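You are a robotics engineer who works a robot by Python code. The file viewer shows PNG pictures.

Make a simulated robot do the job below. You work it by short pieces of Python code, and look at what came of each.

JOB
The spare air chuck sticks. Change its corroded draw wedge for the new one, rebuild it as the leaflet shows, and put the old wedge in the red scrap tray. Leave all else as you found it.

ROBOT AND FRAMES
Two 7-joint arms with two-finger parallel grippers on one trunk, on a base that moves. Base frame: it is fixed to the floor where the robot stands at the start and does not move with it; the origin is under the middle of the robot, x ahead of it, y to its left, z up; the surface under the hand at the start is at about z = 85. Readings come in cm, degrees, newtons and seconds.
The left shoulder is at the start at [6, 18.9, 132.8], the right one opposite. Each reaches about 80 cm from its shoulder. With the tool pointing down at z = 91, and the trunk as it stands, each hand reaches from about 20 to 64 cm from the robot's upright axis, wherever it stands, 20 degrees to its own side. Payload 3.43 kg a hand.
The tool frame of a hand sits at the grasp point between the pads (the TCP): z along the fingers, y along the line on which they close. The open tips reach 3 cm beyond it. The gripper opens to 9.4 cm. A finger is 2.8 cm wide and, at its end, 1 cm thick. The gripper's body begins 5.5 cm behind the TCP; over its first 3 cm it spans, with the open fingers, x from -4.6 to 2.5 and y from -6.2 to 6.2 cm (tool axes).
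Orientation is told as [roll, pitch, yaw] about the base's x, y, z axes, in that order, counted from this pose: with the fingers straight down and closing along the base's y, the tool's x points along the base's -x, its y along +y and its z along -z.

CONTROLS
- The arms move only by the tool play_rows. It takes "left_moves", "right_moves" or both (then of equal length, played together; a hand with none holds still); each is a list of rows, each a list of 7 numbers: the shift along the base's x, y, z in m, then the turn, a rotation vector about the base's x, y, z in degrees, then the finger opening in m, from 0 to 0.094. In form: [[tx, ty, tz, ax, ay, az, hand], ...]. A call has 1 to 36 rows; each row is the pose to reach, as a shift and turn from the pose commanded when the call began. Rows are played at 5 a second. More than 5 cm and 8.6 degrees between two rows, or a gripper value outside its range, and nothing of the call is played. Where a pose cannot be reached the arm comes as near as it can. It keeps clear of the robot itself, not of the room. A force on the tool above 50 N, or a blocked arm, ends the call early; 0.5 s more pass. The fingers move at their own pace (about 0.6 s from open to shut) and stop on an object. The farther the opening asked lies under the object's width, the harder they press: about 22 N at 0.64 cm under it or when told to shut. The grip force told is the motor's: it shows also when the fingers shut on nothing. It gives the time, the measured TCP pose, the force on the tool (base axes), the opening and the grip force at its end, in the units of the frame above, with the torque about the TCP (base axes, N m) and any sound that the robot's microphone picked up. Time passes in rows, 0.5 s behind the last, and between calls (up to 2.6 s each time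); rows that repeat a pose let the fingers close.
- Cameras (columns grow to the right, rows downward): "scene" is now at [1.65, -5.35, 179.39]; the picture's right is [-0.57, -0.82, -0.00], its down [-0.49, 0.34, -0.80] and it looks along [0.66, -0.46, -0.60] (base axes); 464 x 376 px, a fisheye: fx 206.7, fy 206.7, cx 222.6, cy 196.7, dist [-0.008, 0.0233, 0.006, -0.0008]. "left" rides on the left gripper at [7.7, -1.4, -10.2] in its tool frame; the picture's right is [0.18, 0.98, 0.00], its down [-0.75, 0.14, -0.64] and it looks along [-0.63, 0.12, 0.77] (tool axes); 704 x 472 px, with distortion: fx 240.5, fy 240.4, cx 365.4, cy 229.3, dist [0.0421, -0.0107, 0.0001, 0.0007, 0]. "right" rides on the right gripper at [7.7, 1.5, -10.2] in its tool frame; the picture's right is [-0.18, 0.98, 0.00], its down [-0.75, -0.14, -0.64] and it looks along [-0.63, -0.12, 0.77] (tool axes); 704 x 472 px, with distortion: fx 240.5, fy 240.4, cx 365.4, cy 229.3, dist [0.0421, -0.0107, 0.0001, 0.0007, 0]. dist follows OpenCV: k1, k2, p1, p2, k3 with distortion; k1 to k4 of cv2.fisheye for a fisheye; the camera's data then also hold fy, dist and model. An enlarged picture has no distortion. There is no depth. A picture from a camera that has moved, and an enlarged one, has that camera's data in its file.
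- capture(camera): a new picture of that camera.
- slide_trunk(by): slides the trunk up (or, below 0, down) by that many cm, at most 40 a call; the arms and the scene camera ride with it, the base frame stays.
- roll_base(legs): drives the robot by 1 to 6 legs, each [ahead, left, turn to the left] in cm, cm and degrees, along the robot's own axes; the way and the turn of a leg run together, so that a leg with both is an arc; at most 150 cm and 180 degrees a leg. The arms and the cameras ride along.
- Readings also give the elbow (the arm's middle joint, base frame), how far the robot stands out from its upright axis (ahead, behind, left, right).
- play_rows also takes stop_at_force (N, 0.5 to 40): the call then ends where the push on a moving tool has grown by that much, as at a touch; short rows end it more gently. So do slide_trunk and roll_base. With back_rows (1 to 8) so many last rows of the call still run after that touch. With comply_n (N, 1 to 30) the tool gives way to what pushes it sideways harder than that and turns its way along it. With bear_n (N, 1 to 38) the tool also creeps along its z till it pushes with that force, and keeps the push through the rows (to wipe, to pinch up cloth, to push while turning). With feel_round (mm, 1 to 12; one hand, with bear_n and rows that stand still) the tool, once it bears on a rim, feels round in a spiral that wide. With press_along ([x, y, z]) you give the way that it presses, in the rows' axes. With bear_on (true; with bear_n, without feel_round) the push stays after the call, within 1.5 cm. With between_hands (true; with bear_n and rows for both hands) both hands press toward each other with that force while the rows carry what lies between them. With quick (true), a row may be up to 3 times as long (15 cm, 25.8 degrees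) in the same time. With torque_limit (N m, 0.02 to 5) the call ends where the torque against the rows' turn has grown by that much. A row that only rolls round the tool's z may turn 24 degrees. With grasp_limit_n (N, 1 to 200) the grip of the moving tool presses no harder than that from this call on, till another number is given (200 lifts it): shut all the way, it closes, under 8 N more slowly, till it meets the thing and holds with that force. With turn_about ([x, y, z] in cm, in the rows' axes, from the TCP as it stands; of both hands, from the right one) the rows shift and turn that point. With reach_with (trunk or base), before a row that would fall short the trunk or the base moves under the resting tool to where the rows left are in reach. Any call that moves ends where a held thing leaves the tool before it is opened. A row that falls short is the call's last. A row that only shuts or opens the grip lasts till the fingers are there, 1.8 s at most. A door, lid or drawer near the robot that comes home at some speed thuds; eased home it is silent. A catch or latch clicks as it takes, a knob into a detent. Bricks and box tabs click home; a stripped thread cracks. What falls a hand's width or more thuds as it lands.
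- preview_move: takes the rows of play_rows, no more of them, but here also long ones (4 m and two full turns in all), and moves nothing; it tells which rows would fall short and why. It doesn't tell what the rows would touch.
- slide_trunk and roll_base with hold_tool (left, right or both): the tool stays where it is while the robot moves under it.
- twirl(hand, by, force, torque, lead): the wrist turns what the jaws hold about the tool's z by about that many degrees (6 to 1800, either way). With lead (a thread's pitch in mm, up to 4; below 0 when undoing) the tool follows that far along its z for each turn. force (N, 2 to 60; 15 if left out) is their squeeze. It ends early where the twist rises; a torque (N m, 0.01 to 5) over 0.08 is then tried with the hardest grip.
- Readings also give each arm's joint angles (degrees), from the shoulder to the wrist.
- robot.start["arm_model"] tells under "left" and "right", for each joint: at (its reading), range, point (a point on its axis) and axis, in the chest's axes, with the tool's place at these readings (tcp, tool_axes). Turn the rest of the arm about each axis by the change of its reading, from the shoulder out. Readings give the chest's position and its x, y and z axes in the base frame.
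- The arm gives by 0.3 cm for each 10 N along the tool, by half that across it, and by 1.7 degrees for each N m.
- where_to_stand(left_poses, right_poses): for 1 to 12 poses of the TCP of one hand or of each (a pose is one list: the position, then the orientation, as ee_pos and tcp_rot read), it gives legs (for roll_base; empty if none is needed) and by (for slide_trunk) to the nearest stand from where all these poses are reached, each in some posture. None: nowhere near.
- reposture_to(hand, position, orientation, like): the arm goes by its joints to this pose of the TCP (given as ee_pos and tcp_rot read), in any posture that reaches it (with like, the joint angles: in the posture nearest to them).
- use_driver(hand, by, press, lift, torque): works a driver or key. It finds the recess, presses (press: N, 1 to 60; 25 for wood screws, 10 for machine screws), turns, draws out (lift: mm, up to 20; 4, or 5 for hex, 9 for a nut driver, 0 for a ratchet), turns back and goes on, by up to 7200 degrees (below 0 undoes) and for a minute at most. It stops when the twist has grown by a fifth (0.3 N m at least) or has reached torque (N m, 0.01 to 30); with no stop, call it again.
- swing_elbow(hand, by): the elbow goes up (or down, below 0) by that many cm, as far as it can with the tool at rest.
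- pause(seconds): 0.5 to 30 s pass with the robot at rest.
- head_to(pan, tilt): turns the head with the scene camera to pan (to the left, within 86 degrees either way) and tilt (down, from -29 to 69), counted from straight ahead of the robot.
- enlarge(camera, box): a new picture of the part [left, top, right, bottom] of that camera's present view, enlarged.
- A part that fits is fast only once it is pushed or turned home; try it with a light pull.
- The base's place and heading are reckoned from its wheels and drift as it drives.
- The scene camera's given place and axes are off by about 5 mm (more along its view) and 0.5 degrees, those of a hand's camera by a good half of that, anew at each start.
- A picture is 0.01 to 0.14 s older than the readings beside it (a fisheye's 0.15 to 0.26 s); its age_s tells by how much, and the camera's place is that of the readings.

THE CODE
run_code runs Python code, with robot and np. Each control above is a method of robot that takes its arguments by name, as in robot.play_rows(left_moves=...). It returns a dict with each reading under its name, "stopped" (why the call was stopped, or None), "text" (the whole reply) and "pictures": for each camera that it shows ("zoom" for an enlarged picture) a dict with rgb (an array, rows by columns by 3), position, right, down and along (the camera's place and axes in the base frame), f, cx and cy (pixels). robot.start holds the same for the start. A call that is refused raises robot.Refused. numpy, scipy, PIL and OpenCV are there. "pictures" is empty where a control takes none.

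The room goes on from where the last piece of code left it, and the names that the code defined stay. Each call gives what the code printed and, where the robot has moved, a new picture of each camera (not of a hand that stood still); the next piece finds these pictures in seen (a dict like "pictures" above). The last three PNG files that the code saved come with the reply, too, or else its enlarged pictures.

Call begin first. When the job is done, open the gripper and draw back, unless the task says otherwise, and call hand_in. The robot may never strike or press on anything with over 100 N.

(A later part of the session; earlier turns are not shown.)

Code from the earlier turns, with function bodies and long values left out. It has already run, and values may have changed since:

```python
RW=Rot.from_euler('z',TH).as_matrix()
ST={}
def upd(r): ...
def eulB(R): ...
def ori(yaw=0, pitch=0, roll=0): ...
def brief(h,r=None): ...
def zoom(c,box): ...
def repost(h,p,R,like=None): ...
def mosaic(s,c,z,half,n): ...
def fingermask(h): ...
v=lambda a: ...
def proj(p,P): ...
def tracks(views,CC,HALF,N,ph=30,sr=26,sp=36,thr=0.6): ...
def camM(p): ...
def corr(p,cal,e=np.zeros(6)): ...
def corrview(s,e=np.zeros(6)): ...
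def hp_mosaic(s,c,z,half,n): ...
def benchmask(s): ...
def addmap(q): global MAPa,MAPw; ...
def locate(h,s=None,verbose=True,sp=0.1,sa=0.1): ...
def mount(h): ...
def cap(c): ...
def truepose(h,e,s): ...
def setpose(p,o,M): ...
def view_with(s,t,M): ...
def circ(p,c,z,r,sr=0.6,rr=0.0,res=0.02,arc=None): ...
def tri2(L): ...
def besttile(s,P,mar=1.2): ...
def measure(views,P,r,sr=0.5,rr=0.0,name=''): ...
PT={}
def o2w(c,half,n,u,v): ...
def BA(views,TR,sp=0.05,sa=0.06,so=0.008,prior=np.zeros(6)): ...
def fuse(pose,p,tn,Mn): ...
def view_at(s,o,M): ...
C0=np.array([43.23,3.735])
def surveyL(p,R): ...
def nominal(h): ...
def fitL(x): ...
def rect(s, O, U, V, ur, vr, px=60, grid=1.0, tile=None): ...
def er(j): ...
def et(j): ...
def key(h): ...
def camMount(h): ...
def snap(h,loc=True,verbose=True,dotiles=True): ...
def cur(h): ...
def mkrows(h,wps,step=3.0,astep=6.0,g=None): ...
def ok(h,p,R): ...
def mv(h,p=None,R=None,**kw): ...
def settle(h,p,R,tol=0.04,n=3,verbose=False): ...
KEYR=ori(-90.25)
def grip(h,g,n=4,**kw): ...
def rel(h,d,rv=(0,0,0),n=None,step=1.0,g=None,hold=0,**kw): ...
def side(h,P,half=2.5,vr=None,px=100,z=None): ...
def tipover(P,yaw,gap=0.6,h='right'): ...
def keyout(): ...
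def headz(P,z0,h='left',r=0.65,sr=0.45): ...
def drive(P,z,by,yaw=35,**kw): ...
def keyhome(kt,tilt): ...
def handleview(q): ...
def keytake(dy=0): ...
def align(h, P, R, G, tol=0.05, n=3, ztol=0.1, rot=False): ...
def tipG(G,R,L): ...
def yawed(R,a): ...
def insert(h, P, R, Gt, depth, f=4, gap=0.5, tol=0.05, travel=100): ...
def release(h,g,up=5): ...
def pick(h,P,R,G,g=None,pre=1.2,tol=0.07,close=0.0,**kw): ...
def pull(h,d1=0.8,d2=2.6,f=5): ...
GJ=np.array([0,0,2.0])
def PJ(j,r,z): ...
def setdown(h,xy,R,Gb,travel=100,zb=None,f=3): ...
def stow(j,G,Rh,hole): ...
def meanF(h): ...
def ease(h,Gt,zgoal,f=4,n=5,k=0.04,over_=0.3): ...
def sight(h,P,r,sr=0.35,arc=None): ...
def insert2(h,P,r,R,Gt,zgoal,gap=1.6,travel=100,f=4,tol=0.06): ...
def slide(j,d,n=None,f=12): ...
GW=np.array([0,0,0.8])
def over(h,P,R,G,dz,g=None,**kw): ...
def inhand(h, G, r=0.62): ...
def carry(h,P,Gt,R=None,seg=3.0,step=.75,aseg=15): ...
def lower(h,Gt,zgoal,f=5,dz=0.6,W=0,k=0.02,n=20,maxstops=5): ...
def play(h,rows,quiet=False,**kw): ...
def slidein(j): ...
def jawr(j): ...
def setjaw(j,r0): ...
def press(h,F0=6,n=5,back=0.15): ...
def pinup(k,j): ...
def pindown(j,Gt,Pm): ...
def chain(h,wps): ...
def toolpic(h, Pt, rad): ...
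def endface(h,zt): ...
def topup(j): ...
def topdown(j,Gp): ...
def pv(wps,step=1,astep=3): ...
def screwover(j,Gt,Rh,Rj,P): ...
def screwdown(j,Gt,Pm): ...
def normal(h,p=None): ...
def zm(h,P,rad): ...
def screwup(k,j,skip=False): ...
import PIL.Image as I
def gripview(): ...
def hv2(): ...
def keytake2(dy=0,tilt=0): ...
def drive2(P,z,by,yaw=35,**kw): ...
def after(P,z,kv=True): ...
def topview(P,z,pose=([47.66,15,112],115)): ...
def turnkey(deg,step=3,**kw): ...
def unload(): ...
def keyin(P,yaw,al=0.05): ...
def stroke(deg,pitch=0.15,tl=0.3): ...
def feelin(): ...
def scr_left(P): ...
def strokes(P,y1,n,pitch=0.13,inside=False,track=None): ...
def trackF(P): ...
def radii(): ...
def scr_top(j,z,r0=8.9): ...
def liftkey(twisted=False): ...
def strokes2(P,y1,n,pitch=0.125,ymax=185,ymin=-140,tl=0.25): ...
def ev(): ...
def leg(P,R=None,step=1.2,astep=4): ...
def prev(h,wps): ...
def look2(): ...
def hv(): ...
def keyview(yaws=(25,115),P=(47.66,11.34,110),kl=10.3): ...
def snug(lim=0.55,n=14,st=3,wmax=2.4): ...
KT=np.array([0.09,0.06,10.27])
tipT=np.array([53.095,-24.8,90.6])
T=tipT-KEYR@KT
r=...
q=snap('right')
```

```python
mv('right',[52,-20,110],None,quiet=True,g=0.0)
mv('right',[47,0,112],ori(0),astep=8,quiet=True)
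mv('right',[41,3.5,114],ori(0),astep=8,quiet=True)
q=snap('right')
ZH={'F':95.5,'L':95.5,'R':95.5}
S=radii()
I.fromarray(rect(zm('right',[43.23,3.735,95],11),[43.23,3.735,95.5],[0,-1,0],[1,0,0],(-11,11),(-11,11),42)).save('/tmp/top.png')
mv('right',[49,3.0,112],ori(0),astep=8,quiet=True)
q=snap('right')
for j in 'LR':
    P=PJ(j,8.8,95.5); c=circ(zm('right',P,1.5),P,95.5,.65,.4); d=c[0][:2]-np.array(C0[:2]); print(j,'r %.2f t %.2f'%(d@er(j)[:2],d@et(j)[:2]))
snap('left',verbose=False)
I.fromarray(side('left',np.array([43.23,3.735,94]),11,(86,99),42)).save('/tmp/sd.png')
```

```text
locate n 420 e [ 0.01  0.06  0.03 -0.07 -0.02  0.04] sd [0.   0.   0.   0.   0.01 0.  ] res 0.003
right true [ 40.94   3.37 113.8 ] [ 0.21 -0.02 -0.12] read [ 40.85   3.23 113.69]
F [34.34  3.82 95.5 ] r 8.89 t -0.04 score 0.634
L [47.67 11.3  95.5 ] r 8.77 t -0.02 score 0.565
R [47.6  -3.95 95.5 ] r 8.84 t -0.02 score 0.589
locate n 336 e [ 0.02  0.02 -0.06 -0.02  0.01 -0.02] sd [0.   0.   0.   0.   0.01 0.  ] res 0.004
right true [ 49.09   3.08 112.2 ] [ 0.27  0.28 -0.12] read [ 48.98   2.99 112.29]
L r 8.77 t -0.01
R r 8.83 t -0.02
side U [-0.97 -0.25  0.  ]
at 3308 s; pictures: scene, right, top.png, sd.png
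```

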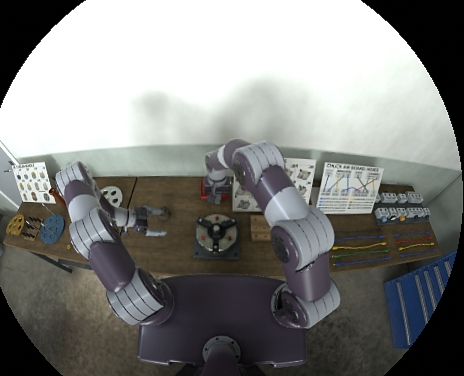

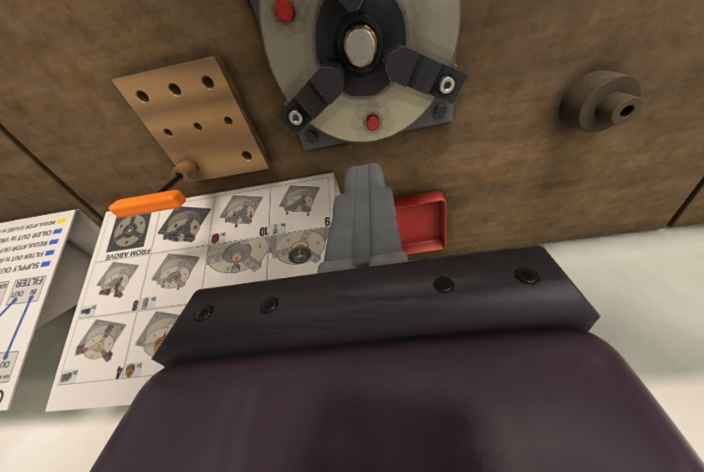

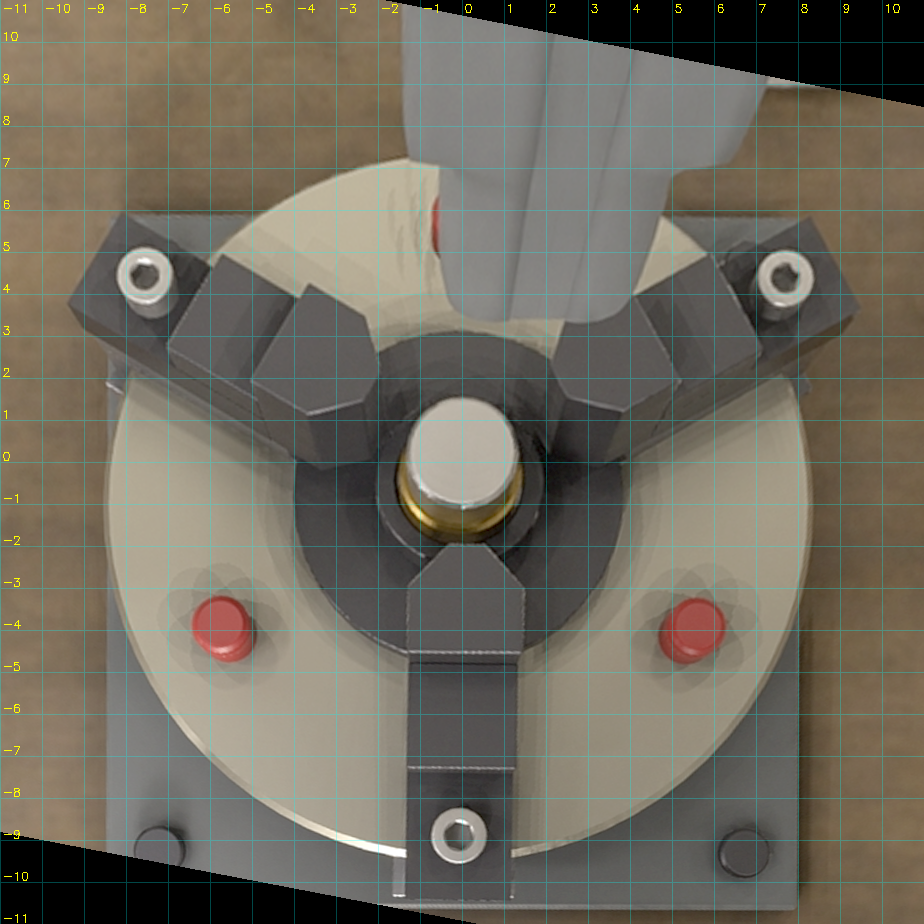

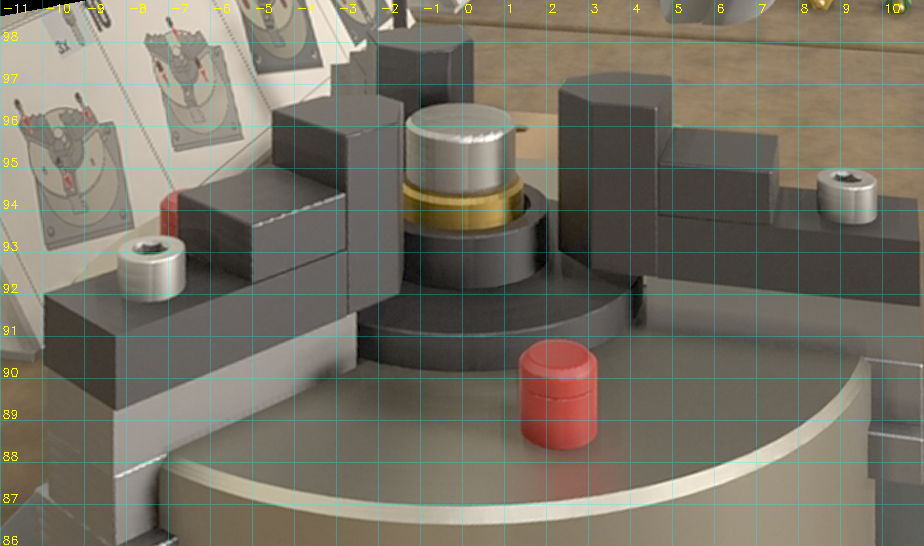

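```python
mv('right',[38,3.6,108],ori(0),quiet=True,g=0.046,step=2)
Gn,Rr=pick('right',PJ('F',6.3,95.2),ori(-0.25),GJ,g=0.046,pre=2.0)
s=scr_top('F',95.5); print(s)
for i in range(7):
    if s[0]<8.84: break
    r=rel('right',-er('F')*0.07,quiet=True,stop_at_force=8); F=meanF('right'); s=scr_top('F',95.5); print(i,'F',F,'r,t,score',np.array(s),r.get('stopped'))
    if abs(F[0])>8: break
rel('right',er('F')*0.07,quiet=True)
release('right',0.046,6)
print(scr_top('F',95.5),ST['right_joint angles'])
I.fromarray(side('left',np.array([34.43,3.8,95.5]),2.5,(91.5,96.5),120)).save('/tmp/sd.png')
```

```text
off [ 0.07 -0.04  0.08] [ 0.07 -0.08 -0.21]
  off [0.03 0.05 0.01] [ 0.03 -0.06 -0.21]
right p=[36.89  3.79 97.17] e=[-0.1  0.2 -0.3] F=[ 0.97 -0.99 -0.7 ] M=[-0.02  0.08 -0.01] w=2.61 gf=22.2 | left_mean force: [0.06, -0.1, -0.15] | right_mean force: [0.26, -0.54, -0.03] | right joints allow a turn about the tool's z of: [130.0, -210.0]
G [-0.05 -0.01  2.02]
(np.float64(8.885174675160581), np.float64(-0.04006506886810076), np.float64(0.5722731881658496))
0 F [ 0.17 -0.77  0.27] r,t,score [ 8.89 -0.04  0.57] None
1 F [-2.65  0.27  2.87] r,t,score [ 8.88 -0.04  0.57] None
2 F [-2.07 -0.49  0.81] r,t,score [ 8.83 -0.04  0.57] None
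(np.float64(8.813872210007226), np.float64(-0.03465796035901522), np.float64(0.5842703123729196)) [-35.9, 39.5, 39.3, 82.6, 0.1, 18.7, 36.3]
side U [-1.   -0.01  0.  ]
at 3322 s; pictures: scene, right, sd.png
```

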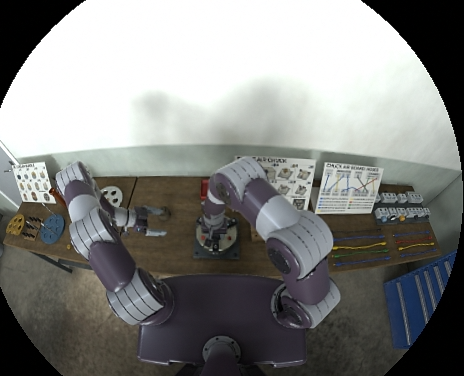

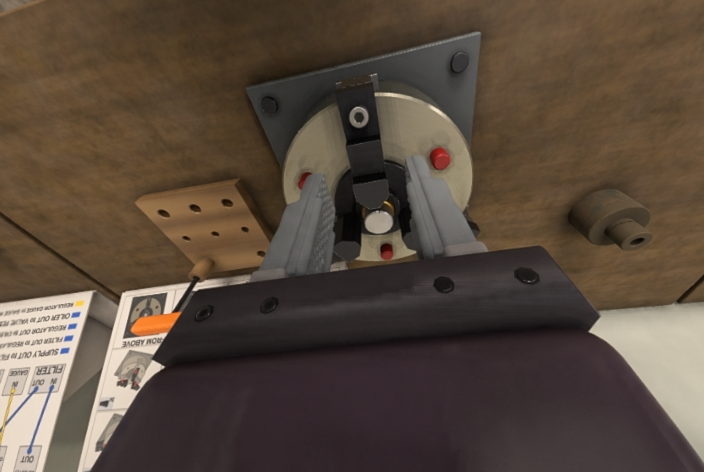

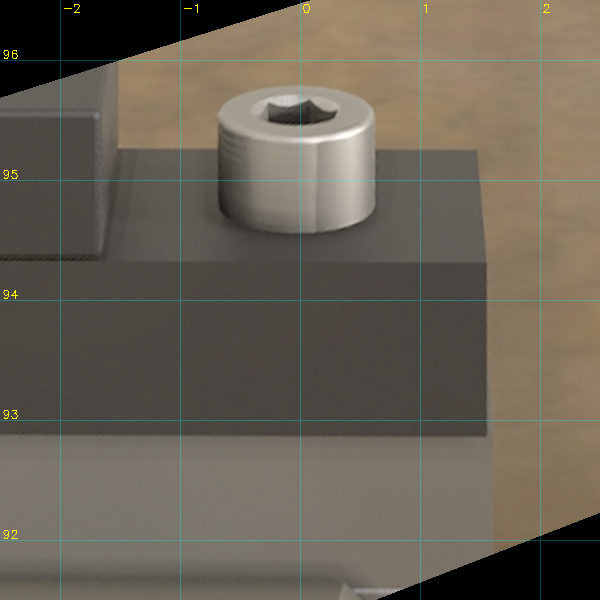

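```python
mv('right',[42,3.6,111],None,quiet=True,step=2,g=0.0)
mv('right',[56,3,110],ori(90),quiet=True,astep=8)
q=snap('right'); print(q['full']['position'])
zr=zm('right',[72,5,86],10); ql=snap('left',verbose=False); zl=zm('left',[72,5,86],10)
a=np.hstack([rect(zr,[72,5,88],[0,-1,0],[1,0,0],(-10,10),(-8,8),35),rect(zl,[72,5,88],[0,-1,0],[1,0,0],(-10,10),(-8,8),35)])
I.fromarray(a).save('/tmp/top.png'); print(zr['position'],zl['position'])
I.fromarray(np.hstack([zr['rgb'][:470],zl['rgb'][:470]]) if zr['rgb'].shape[0]>=470 and zl['rgb'].shape[0]>=470 else zr['rgb']).save('/tmp/sd.png')
```

```text
locate n 139 e [-0.12  0.1   0.14 -0.3  -0.16 -0.06] sd [0.01 0.01 0.01 0.02 0.01 0.01] res 0.014
right true [ 56.09   2.84 110.12] [ 0.05  0.07 90.27] read [ 56.15   2.84 110.08]
[ 54.89  -4.38 120.03]
[ 54.89  -4.38 120.03] [ 34.3   39.29 107.58]
at 3327 s; pictures: scene, right, top.png, sd.png
```

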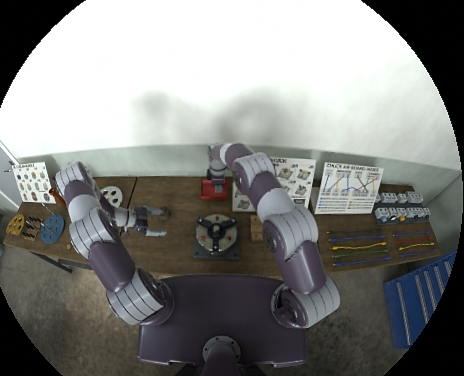

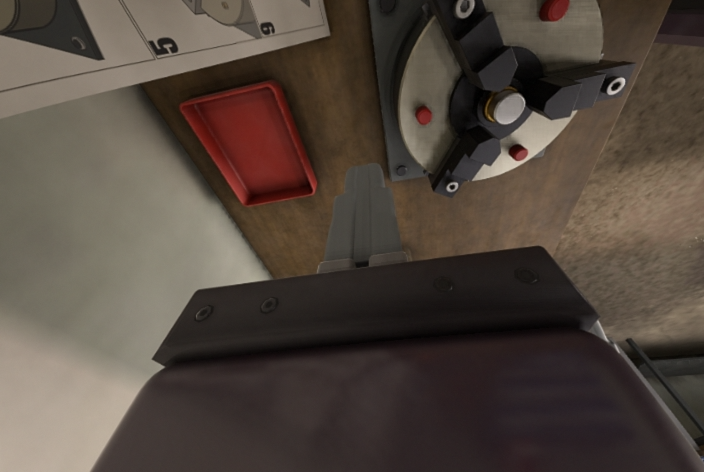

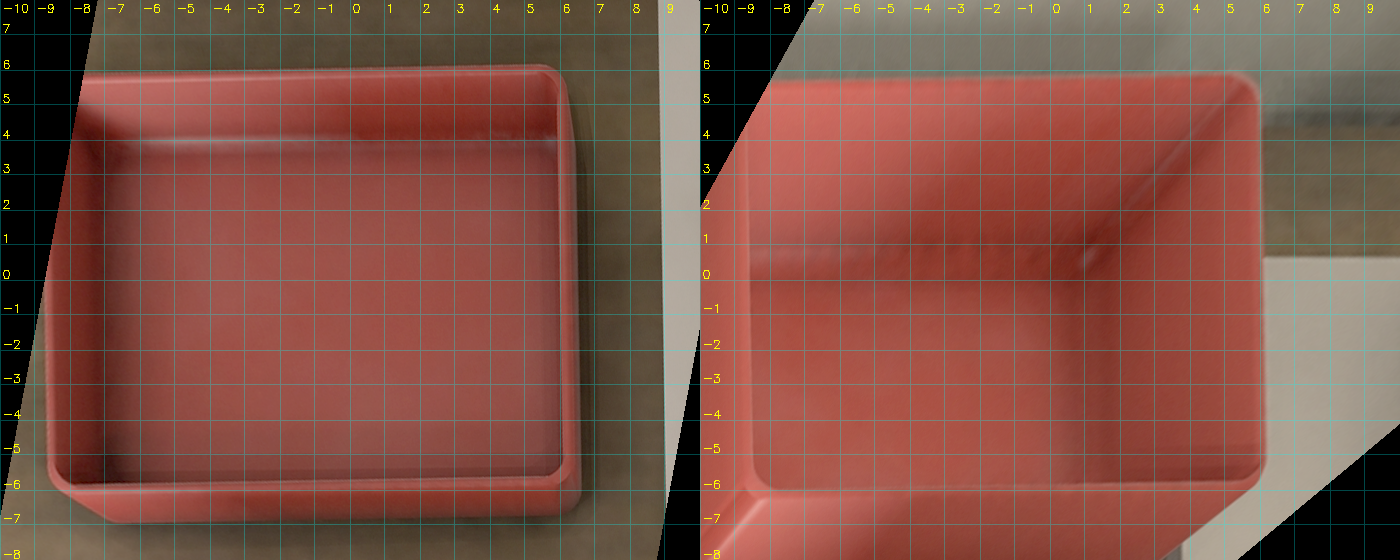

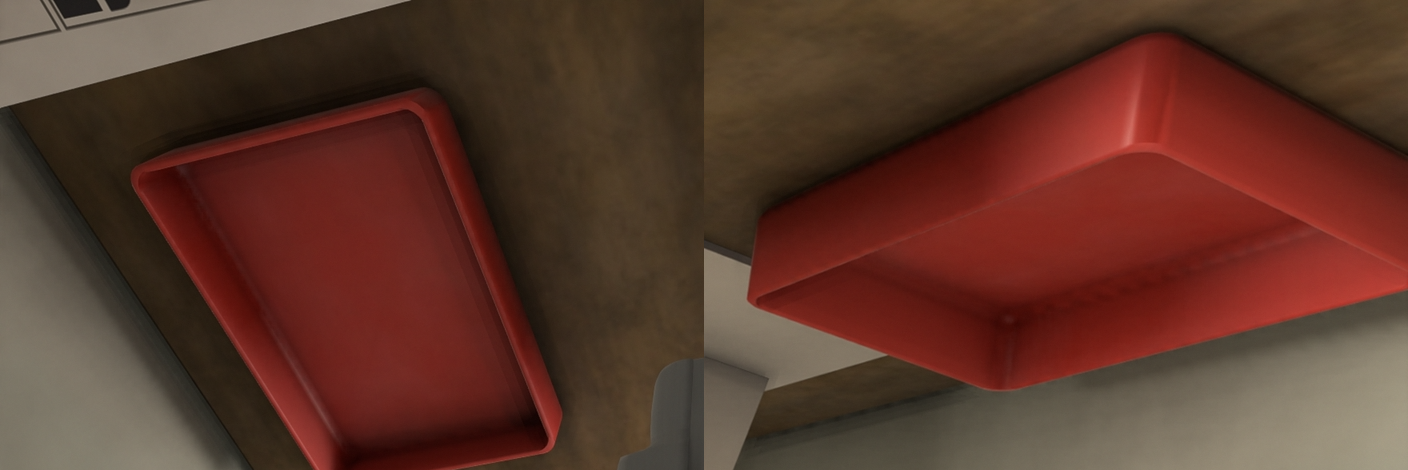

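```python
mv('right',[47,-12,113],ori(20),astep=8,quiet=True)
mv('right',[40,-34,113],ori(0),astep=8,quiet=True,g=0.09)
mv('left',[44,28,110],ori(-20,-30),astep=6,quiet=True); print(ST['left_joint angles'])
PW=np.array(PT['old']); print(PW,GW)
for pit in (-25,-30,-35,-40):
    wps=[]
    G=np.array([0,0,1.0])
    for P,yaw in [(PW+[0,0,4],12),(PW,12),([66,22,92.6],3),([71,18.5,95.7],0),([71,8,95.7],-10),([71,8,92.0],-10)]:
        R=ori(yaw,pit); wps.append((np.array(P)-R@G,R))
    rows=mkrows('left',wps,5,10)
    print(pit,len(rows),robot.preview_move(left_moves=[[float(x) for x in q] for q in rows[:36]])['text'])
I.fromarray(zoom('scene',[120,160,260,270])['rgb']).save('/tmp/sc.png')
```

```text
[23.5, 37.2, 20.1, 117.4, 128.9, 26.3, -171.7]
[55.54 32.43 91.77] [0.  0.  0.8]
-25 14 left hand would fall short: row 7, 10, 11, 12, 13, 14 (row 7: the arm can't take that pose from this posture; short by 1.3 cm and 1.0 degrees; the last pose is in reach with the trunk moved by -10.0 cm; with reach_with the robot looks for a place from which the rows are in reach)
-30 14 left hand would fall short: row 9, 10, 11, 12, 13, 14 (row 9: joint 5 at its end (1 is at the shoulder); short by 3.4 cm and 2.0 degrees; the last pose is in reach with the trunk moved by -5.0 cm; with reach_with the robot looks for a place from which the rows are in reach)
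-35 14 left hand would fall short: row 10, 11, 12, 13, 14 (row 10: joint 5 at its end (1 is at the shoulder); short by 2.2 cm and 1.0 degrees; the last pose is in reach with the trunk moved by -15.0 cm; with reach_with the robot looks for a place from which the rows are in reach)
-40 14 left hand would fall short: row 13 (row 13: the arm is stretched; short by 1.2 cm and 1.0 degrees; another posture of the arm reaches the last pose; with reach_with the robot looks for a place from which the rows are in reach)
at 3334 s; pictures: scene, right, left, sc.png
```

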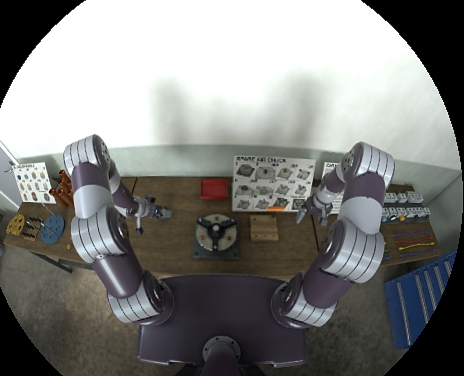

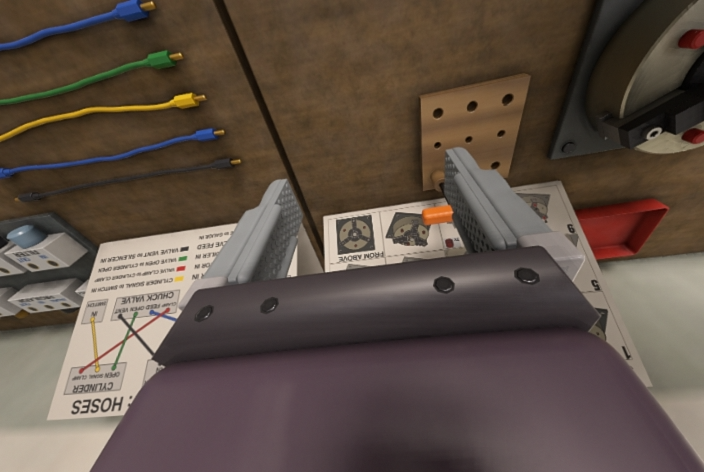

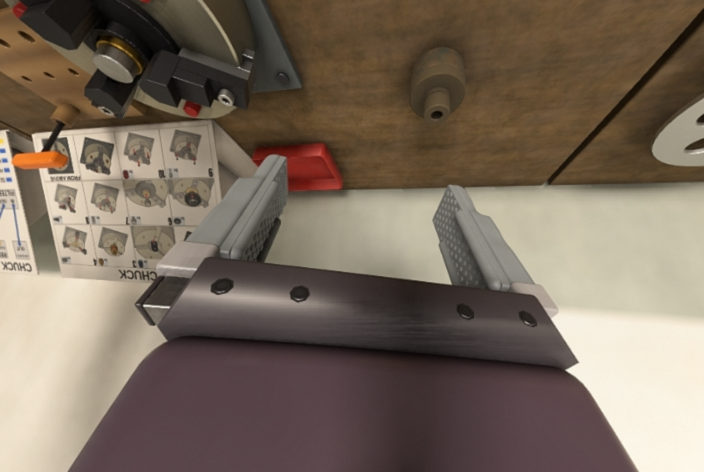

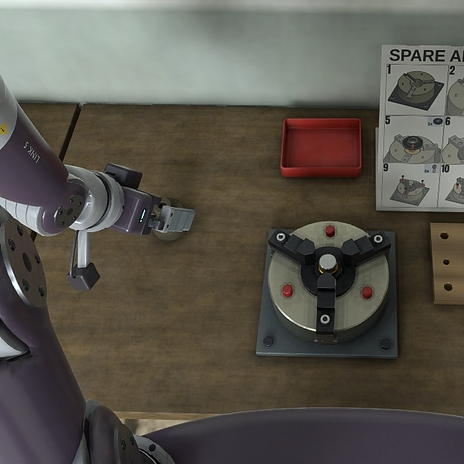

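```python
mv('left',[44,30,113],ori(-45,-25),astep=6,quiet=True); print(ST['left_joint angles'])
mv('left',[48,32,113],ori(-20,0),astep=5,quiet=True); print(ST['left_joint angles'])
if abs(ST['left_joint angles'][4])>30: repost('left',[48,32,113],ori(0),like=[-15,35,15,90,0,35,15])
mv('left',[50,32,106],ori(12,0),astep=6,quiet=True); print(ST['left_joint angles'])
r=upd(robot.slide_trunk(by=-15,hold_tool='both')); brief('left',r); print(ST['left_joint angles'],ST['right_joint angles'],ST['chest position'])
for pit in (-15,-20,-25,-30):
    wps=[]
    G=np.array([0,0,1.0])
    for P,yaw in [(PW+[0,0,4],15),(PW,15),([66,22,92.6],3),([71,18.5,95.7],0),([71,8,95.7],-10),([71,8,92.0],-10)]:
        R=ori(yaw,pit); wps.append((np.array(P)-R@G,R))
    rows=mkrows('left',wps,4,8)
    print(pit,len(rows),robot.preview_move(left_moves=[[float(x) for x in q] for q in rows[:36]])['text'])
I.fromarray(zoom('scene',[110,150,260,270])['rgb']).save('/tmp/sc.png')
```

```text
[28.1, 43.6, 1.5, 117.8, 69.9, 25.4, -139.7]
[17.3, 54.2, -10.2, 104.0, 0.2, 31.7, -37.8]
[16.3, 65.0, -8.0, 94.4, 0.0, 28.6, -4.5]
left p=[ 49.83  31.84 106.17] e=[ 0.1  0.  12.3] F=[ 0.24  0.27 -0.2 ] M=[ 0.01 -0.01  0.  ] w=9.4 gf=0.1
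[16.2, 48.2, -13.2, 99.0, 0.0, 46.0, -4.0] [24.7, 7.9, 26.7, 95.3, -0.1, 50.2, -24.8] [7.84, -39.28, 121.49]
-15 14 left hand would fall short: row 10, 11, 12, 13, 14 (row 10: joint 6 at its end (1 is at the shoulder); short by 0.8 cm and 0.0 degrees; no clear posture reaches the last pose from here; it does with the base 10.0 cm ahead and 0.0 to the left; it does with the tool turned by [-12.0, -27.0, 0.0] degrees about the base axes; with reach_with the robot looks for a place from which the rows are in reach)
-20 14 every row is in reach
-25 15 every row is in reach
-30 15 every row is in reach
at 3342 s; pictures: scene, left, sc.png
```

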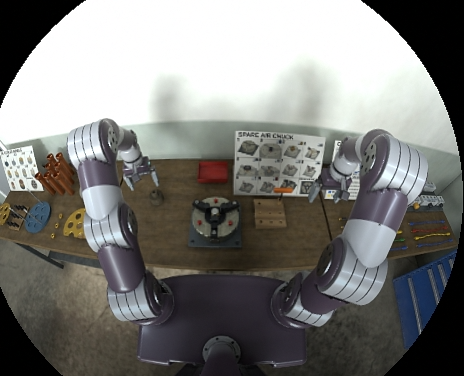

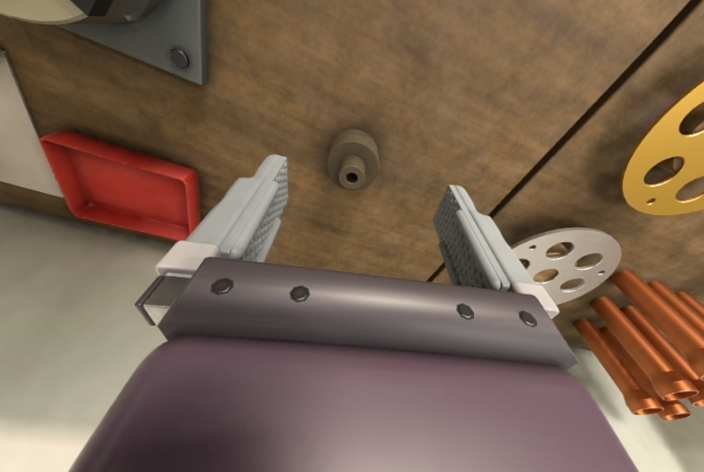

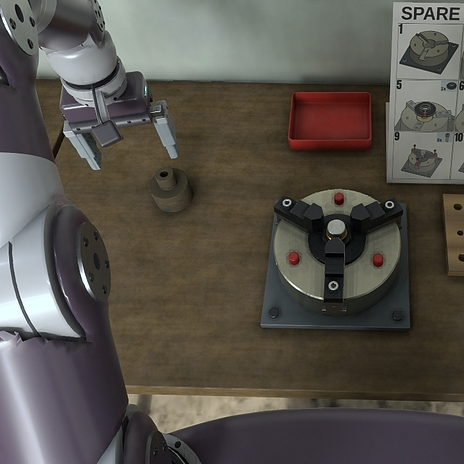

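```python
q=snap('left'); c=circ(zm('left',PW,3),PW,91.77,1.45,.6,rr=.08); print(c)
PW=np.array(PT['old'])
if np.linalg.norm(c[0]-PW)<0.4:
    RWg=ori(15,-22); GWp=np.array([-0.1,0,0.85])
    over('left',PW,RWg,GWp,8,g=0.05); print(ST['left_joint angles'])
    Gn,Rr=pick('left',PW,RWg,GWp,g=0.05,pre=3.0); print(ST['left_joint angles'])
def wv():
    z=zoom('left',[290,120,450,280]); im=z['rgb']
    return np.array(I.fromarray(im).resize((300,int(300*im.shape[0]/im.shape[1]))))
I.fromarray(wv()).save('/tmp/hv.png')
```

```text
locate n 313 e [ 0.09  0.04  0.02  0.02  0.12 -0.  ] sd [0.01 0.01 0.01 0.01 0.01 0.  ] res 0.006
left true [ 50.07  31.92 106.23] [ 0.11  0.11 12.28] read [ 49.96  31.94 106.18]
(array([55.35, 32.39, 91.77]), np.float64(1.402182161993027), np.float64(0.23182667444655033))
[15.2, 50.9, -7.5, 104.7, 2.0, 9.9, -2.6]
  off [-0.01  0.15  0.16] [-0.08 -0.19 -0.21]
  off [ 0.01 -0.    0.01] [-0.02 -0.1  -0.24]
  off [ 0.   -0.1   0.01] [ 0.03 -0.05 -0.15]
  off [-0.    0.06 -0.  ] [ 0.07 -0.04 -0.14]
left p=[55.04 32.16 92.59] e=[  0.  -21.8  15.3] F=[-0.29  0.34 -0.7 ] M=[-0.13  0.09  0.02] w=2.96 gf=21.9 | left_mean force: [-0.3, 0.94, 0.12] | right_mean force: [-0.13, 0.1, 0.1] | left joints allow a turn about the tool's z of: [180.0, -190.0]
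G [-0.1   0.05  0.86]
[15.0, 60.6, -3.6, 99.3, 2.3, 1.8, -2.2]
at 3350 s; pictures: scene, left, hv.png
```

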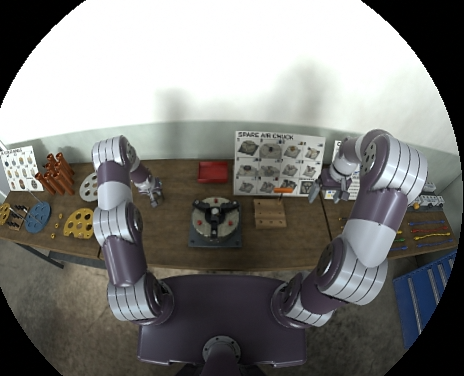

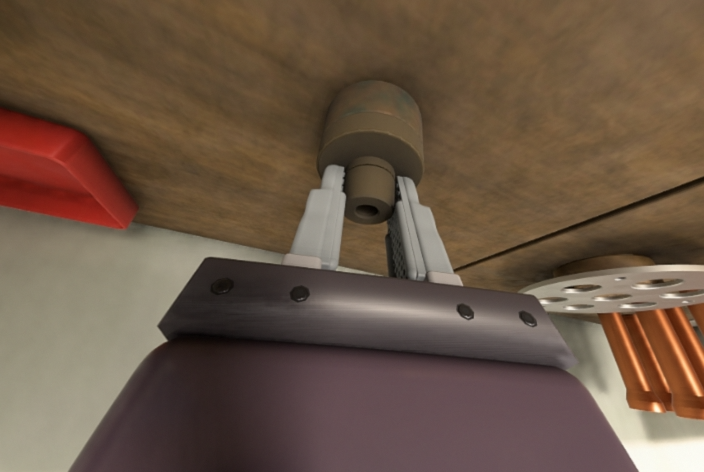

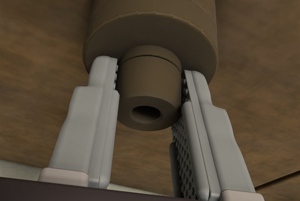

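```python
ims=[wv()]; Gw=Gn.copy()
rel('left',[0,0,1.3],step=.35,quiet=True); print(meanF('left')); ims.append(wv())
def wleg(P,step=0.9):
    P=np.array(P,float); yaw=np.degrees(np.arctan2(P[1]-18.9,P[0]-6)); R=ori(yaw,-22)
    mv('left',P-R@Gw,R,step=step,astep=2,quiet=True); p,Rr=cur('left'); print(P,p+Rr@Gw,ST['left_joint angles'],ST['left_grip_width'],np.array(ST['left_force'])@RW); ims.append(wv())
wleg([61,32,92.8]); wleg([66,26,92.8]); wleg([70.5,19.5,92.8])
I.fromarray(np.hstack(ims)).save('/tmp/hv.png')
```

```text
[ -0.22   0.34 -10.54]
[61.  32.  92.8] [61.03 32.11 92.62] [13.1, 66.0, -6.8, 86.7, 0.0, 11.6, 0.2] 2.96 [ -0.29  -0.07 -10.6 ]
[66.  26.  92.8] [66.11 25.68 92.86] [6.1, 72.8, -9.5, 73.7, -1.1, 20.9, 1.8] 2.96 [ -0.19  -0.05 -10.2 ]
[70.5 19.5 92.8] [70.34 19.6  92.8 ] [0.3, 82.5, -12.6, 56.0, 0.0, 31.8, -0.2] 2.96 [  0.51   0.85 -10.3 ]
at 3359 s; pictures: scene, left, hv.png
```

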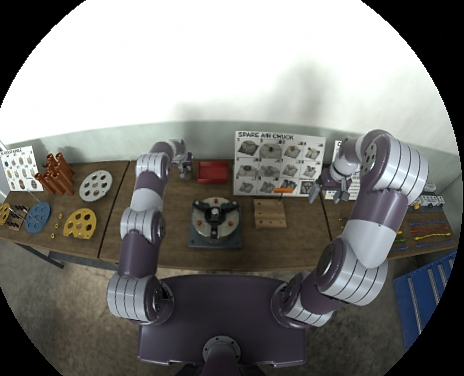

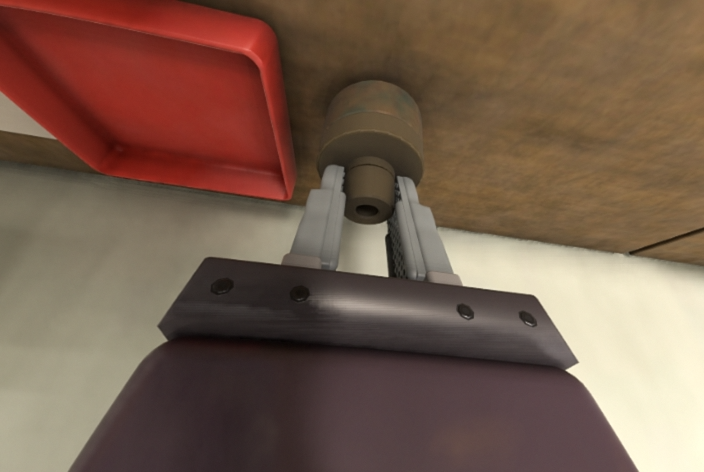

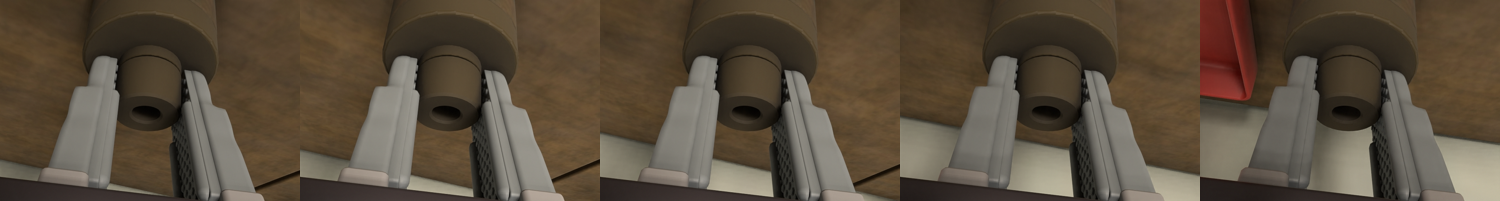

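```python
ims=[]
wleg([70.8,19.3,96.1],0.7); wleg([71.6,7.0,96.1],1.0); wleg([71.6,7.0,93.0],0.7)
q=snap('left'); p,R=q['tcp']; print('top',p+R@Gw)
I.fromarray(np.hstack(ims)).save('/tmp/hv.png')
I.fromarray(zoom('scene',[185,140,245,200])['rgb']).save('/tmp/sc.png')
```

```text
[70.8 19.3 96.1] [70.58 19.37 96.02] [0.2, 79.6, -13.5, 56.1, 0.2, 35.8, -0.7] 2.96 [ -0.05   0.19 -10.8 ]
[71.6  7.  96.1] [71.77  7.12 96.06] [-10.6, 87.9, -14.6, 39.1, -0.3, 45.6, 0.6] 2.96 [  0.12  -0.07 -10.6 ]
[71.6  7.  93. ] [71.54  7.14 93.1 ] [-10.5, 90.6, -13.3, 37.8, 0.5, 42.5, -0.4] 2.96 [  0.46  -0.19 -10.8 ]
locate n 77 e [ 0.03 -0.04 -0.05  0.04 -0.05 -0.02] sd [0.01 0.01 0.02 0.02 0.03 0.02] res 0.006
left true [71.21  7.04 93.84] [ -0.26 -22.31 -10.47] read [71.12  7.17 93.86]
top [71.63  7.01 93.08]
at 3365 s; pictures: scene, left, hv.png, sc.png
```

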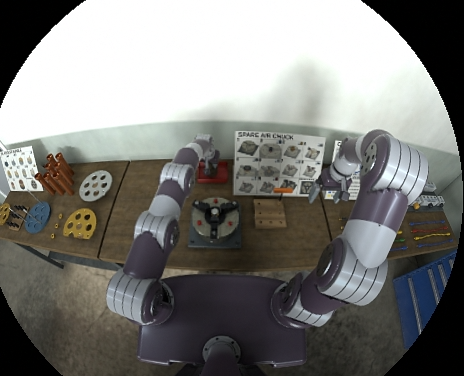

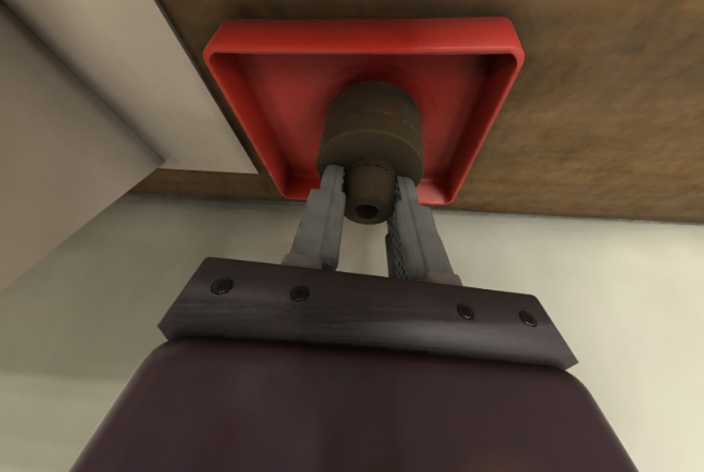

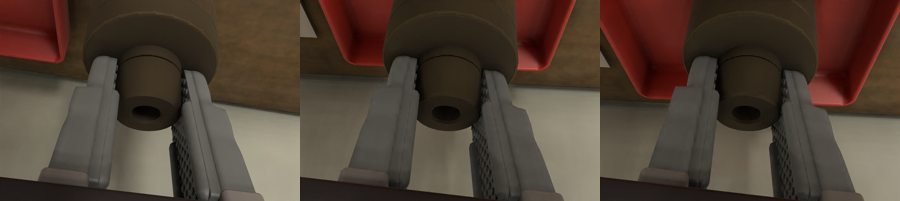

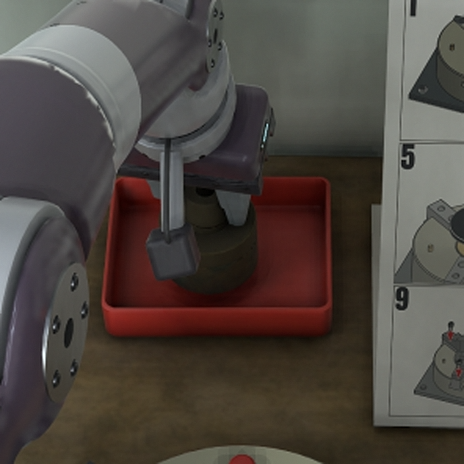

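```python
for i in range(10):
    r=rel('left',[0,0,-0.3],step=.15,quiet=True); F=meanF('left'); p,R=cur('left'); print('top z %.2f'%(p+R@Gw)[2],F)
    if F[2]>-2.5: break
if F[2]>-2.5:
    grip('left',0.06,4)
    p,R=cur('left'); rel('left',-R[:,2]*7,step=1,stop_at_force=6)
    I.fromarray(wv()).save('/tmp/hv.png')
I.fromarray(zoom('scene',[185,140,245,200])['rgb']).save('/tmp/sc.png')
```

```text
top z 92.68 [  0.23   0.27 -10.32]
top z 92.40 [  0.01  -0.32 -10.21]
top z 92.20 [  0.3    0.14 -10.25]
top z 92.20 [ 1.34 -0.55 -6.06]
top z 92.18 [ 0.55 -0.8   3.28]
left p=[70.94  6.99 93.05] e=[ -0.4 -22.1 -10.3] F=[-0.34  0.53 -0.4 ] M=[ 0.   -0.01  0.01] w=5.99 gf=0.1 | left_mean force: [-0.24, 0.03, -1.7] | right_mean force: [0.05, 0.23, -0.18] | left joints allow a turn about the tool's z of: [170.0, -170.0]
left p=[68.65  7.59 98.95] e=[ -0.4 -22.1 -10.3] F=[0.34 0.29 0.9 ] M=[-0.03 -0.01  0.05] w=5.99 gf=0.2 | left joints allow a turn about the tool's z of: [170.0, -170.0]
at 3378 s; pictures: scene, left, hv.png, sc.png
```

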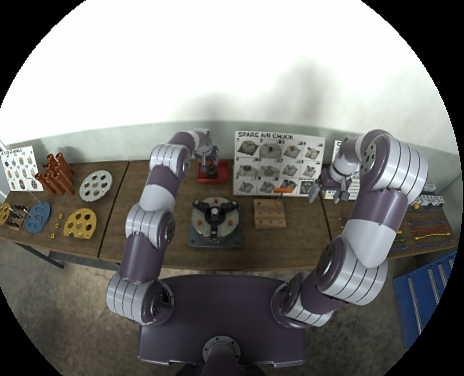

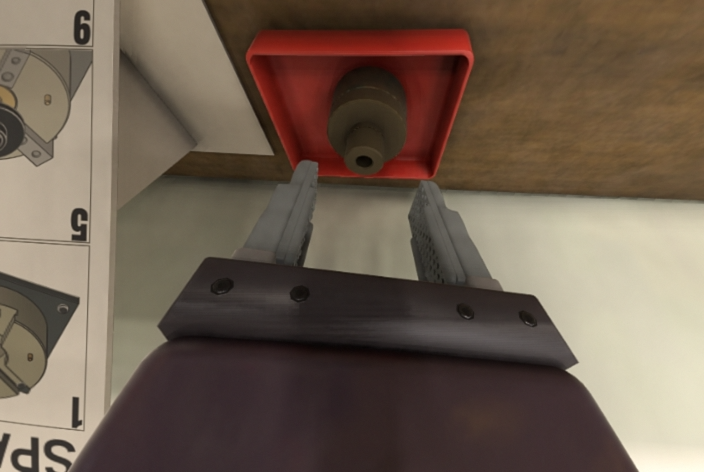

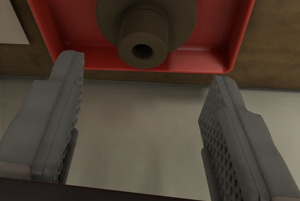

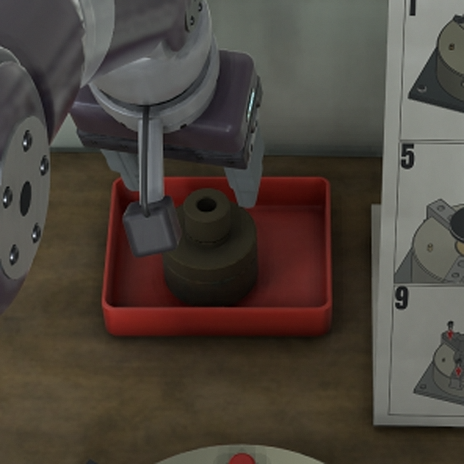

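```python
mv('left',[62,16,108],ori(-3,-18),astep=4,quiet=True,g=0.094)
mv('left',[48,34,110],ori(15,0),astep=5,quiet=True)
r=upd(robot.slide_trunk(by=136.1-ST['chest position'][2])); brief('left',r); brief('right')
mv('left',[40,36,120],ori(15,0),quiet=True); mv('right',[38,-40,122],ori(-15,0),quiet=True,g=0.094)
upd(robot.pause(seconds=2))
I.fromarray(zoom('scene',[185,170,305,280])['rgb']).save('/tmp/sc.png')
I.fromarray(zoom('scene',[230,150,320,216])['rgb']).resize((1100,807)).save('/tmp/leaf.png')
I.fromarray(zoom('scene',[188,206,244,262])['rgb']).resize((800,800)).save('/tmp/ch.png')
```

```text
left p=[ 47.89  33.98 124.54] e=[ 0.1  0.1 15. ] F=[-0.63  0.05  0.8 ] M=[ 0.    0.02 -0.01] w=9.35 gf=0.1
right p=[ 39.89 -34.27 127.46] e=[0.1 0.2 0.4] F=[0.44 0.32 0.1 ] M=[ 0.   -0.01  0.02] w=9.01 gf=0.0
at 3388 s; pictures: scene, right, left, sc.png, leaf.png, ch.png
```

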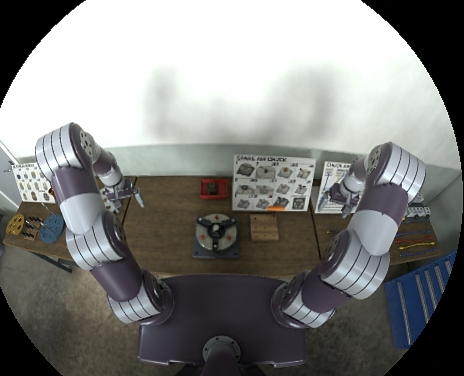

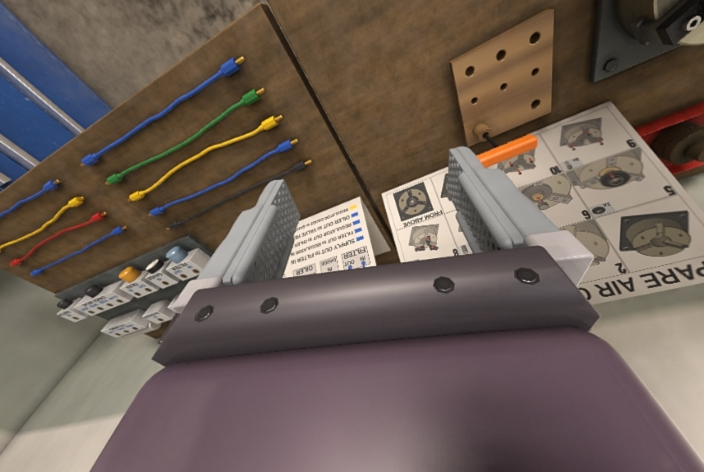

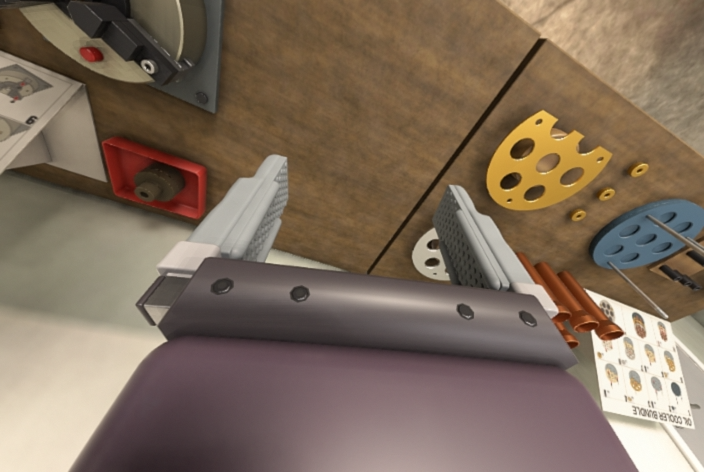

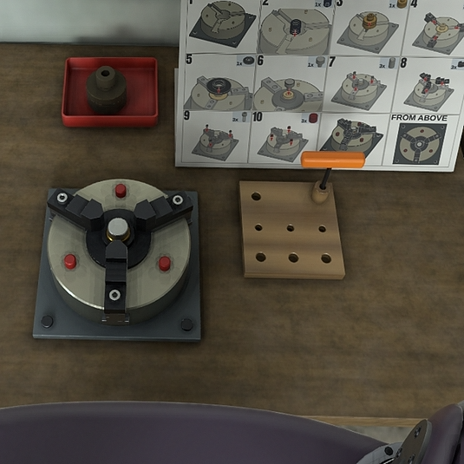

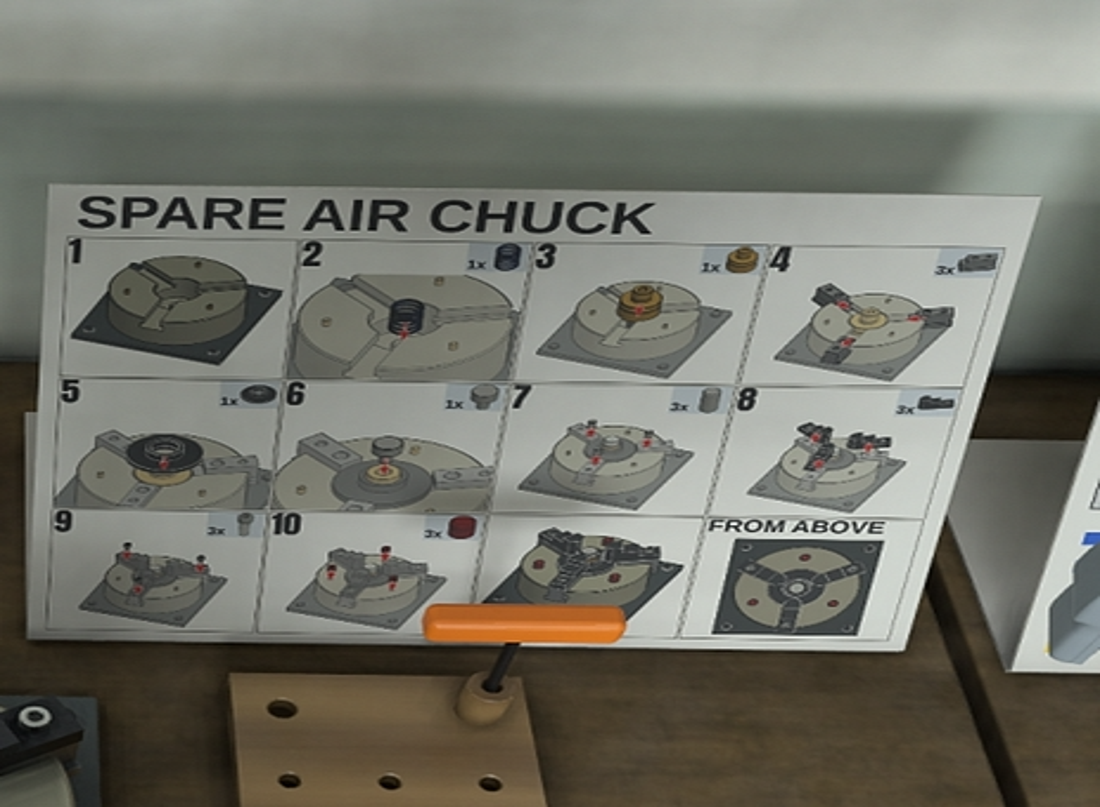

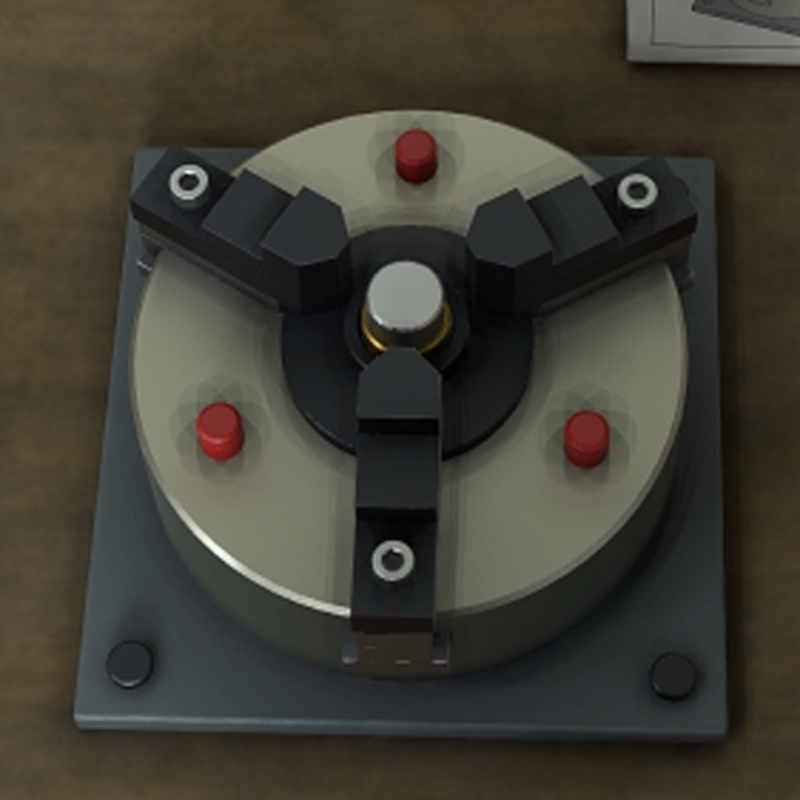

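Request:
hand_in()

```text
Handed in.
```

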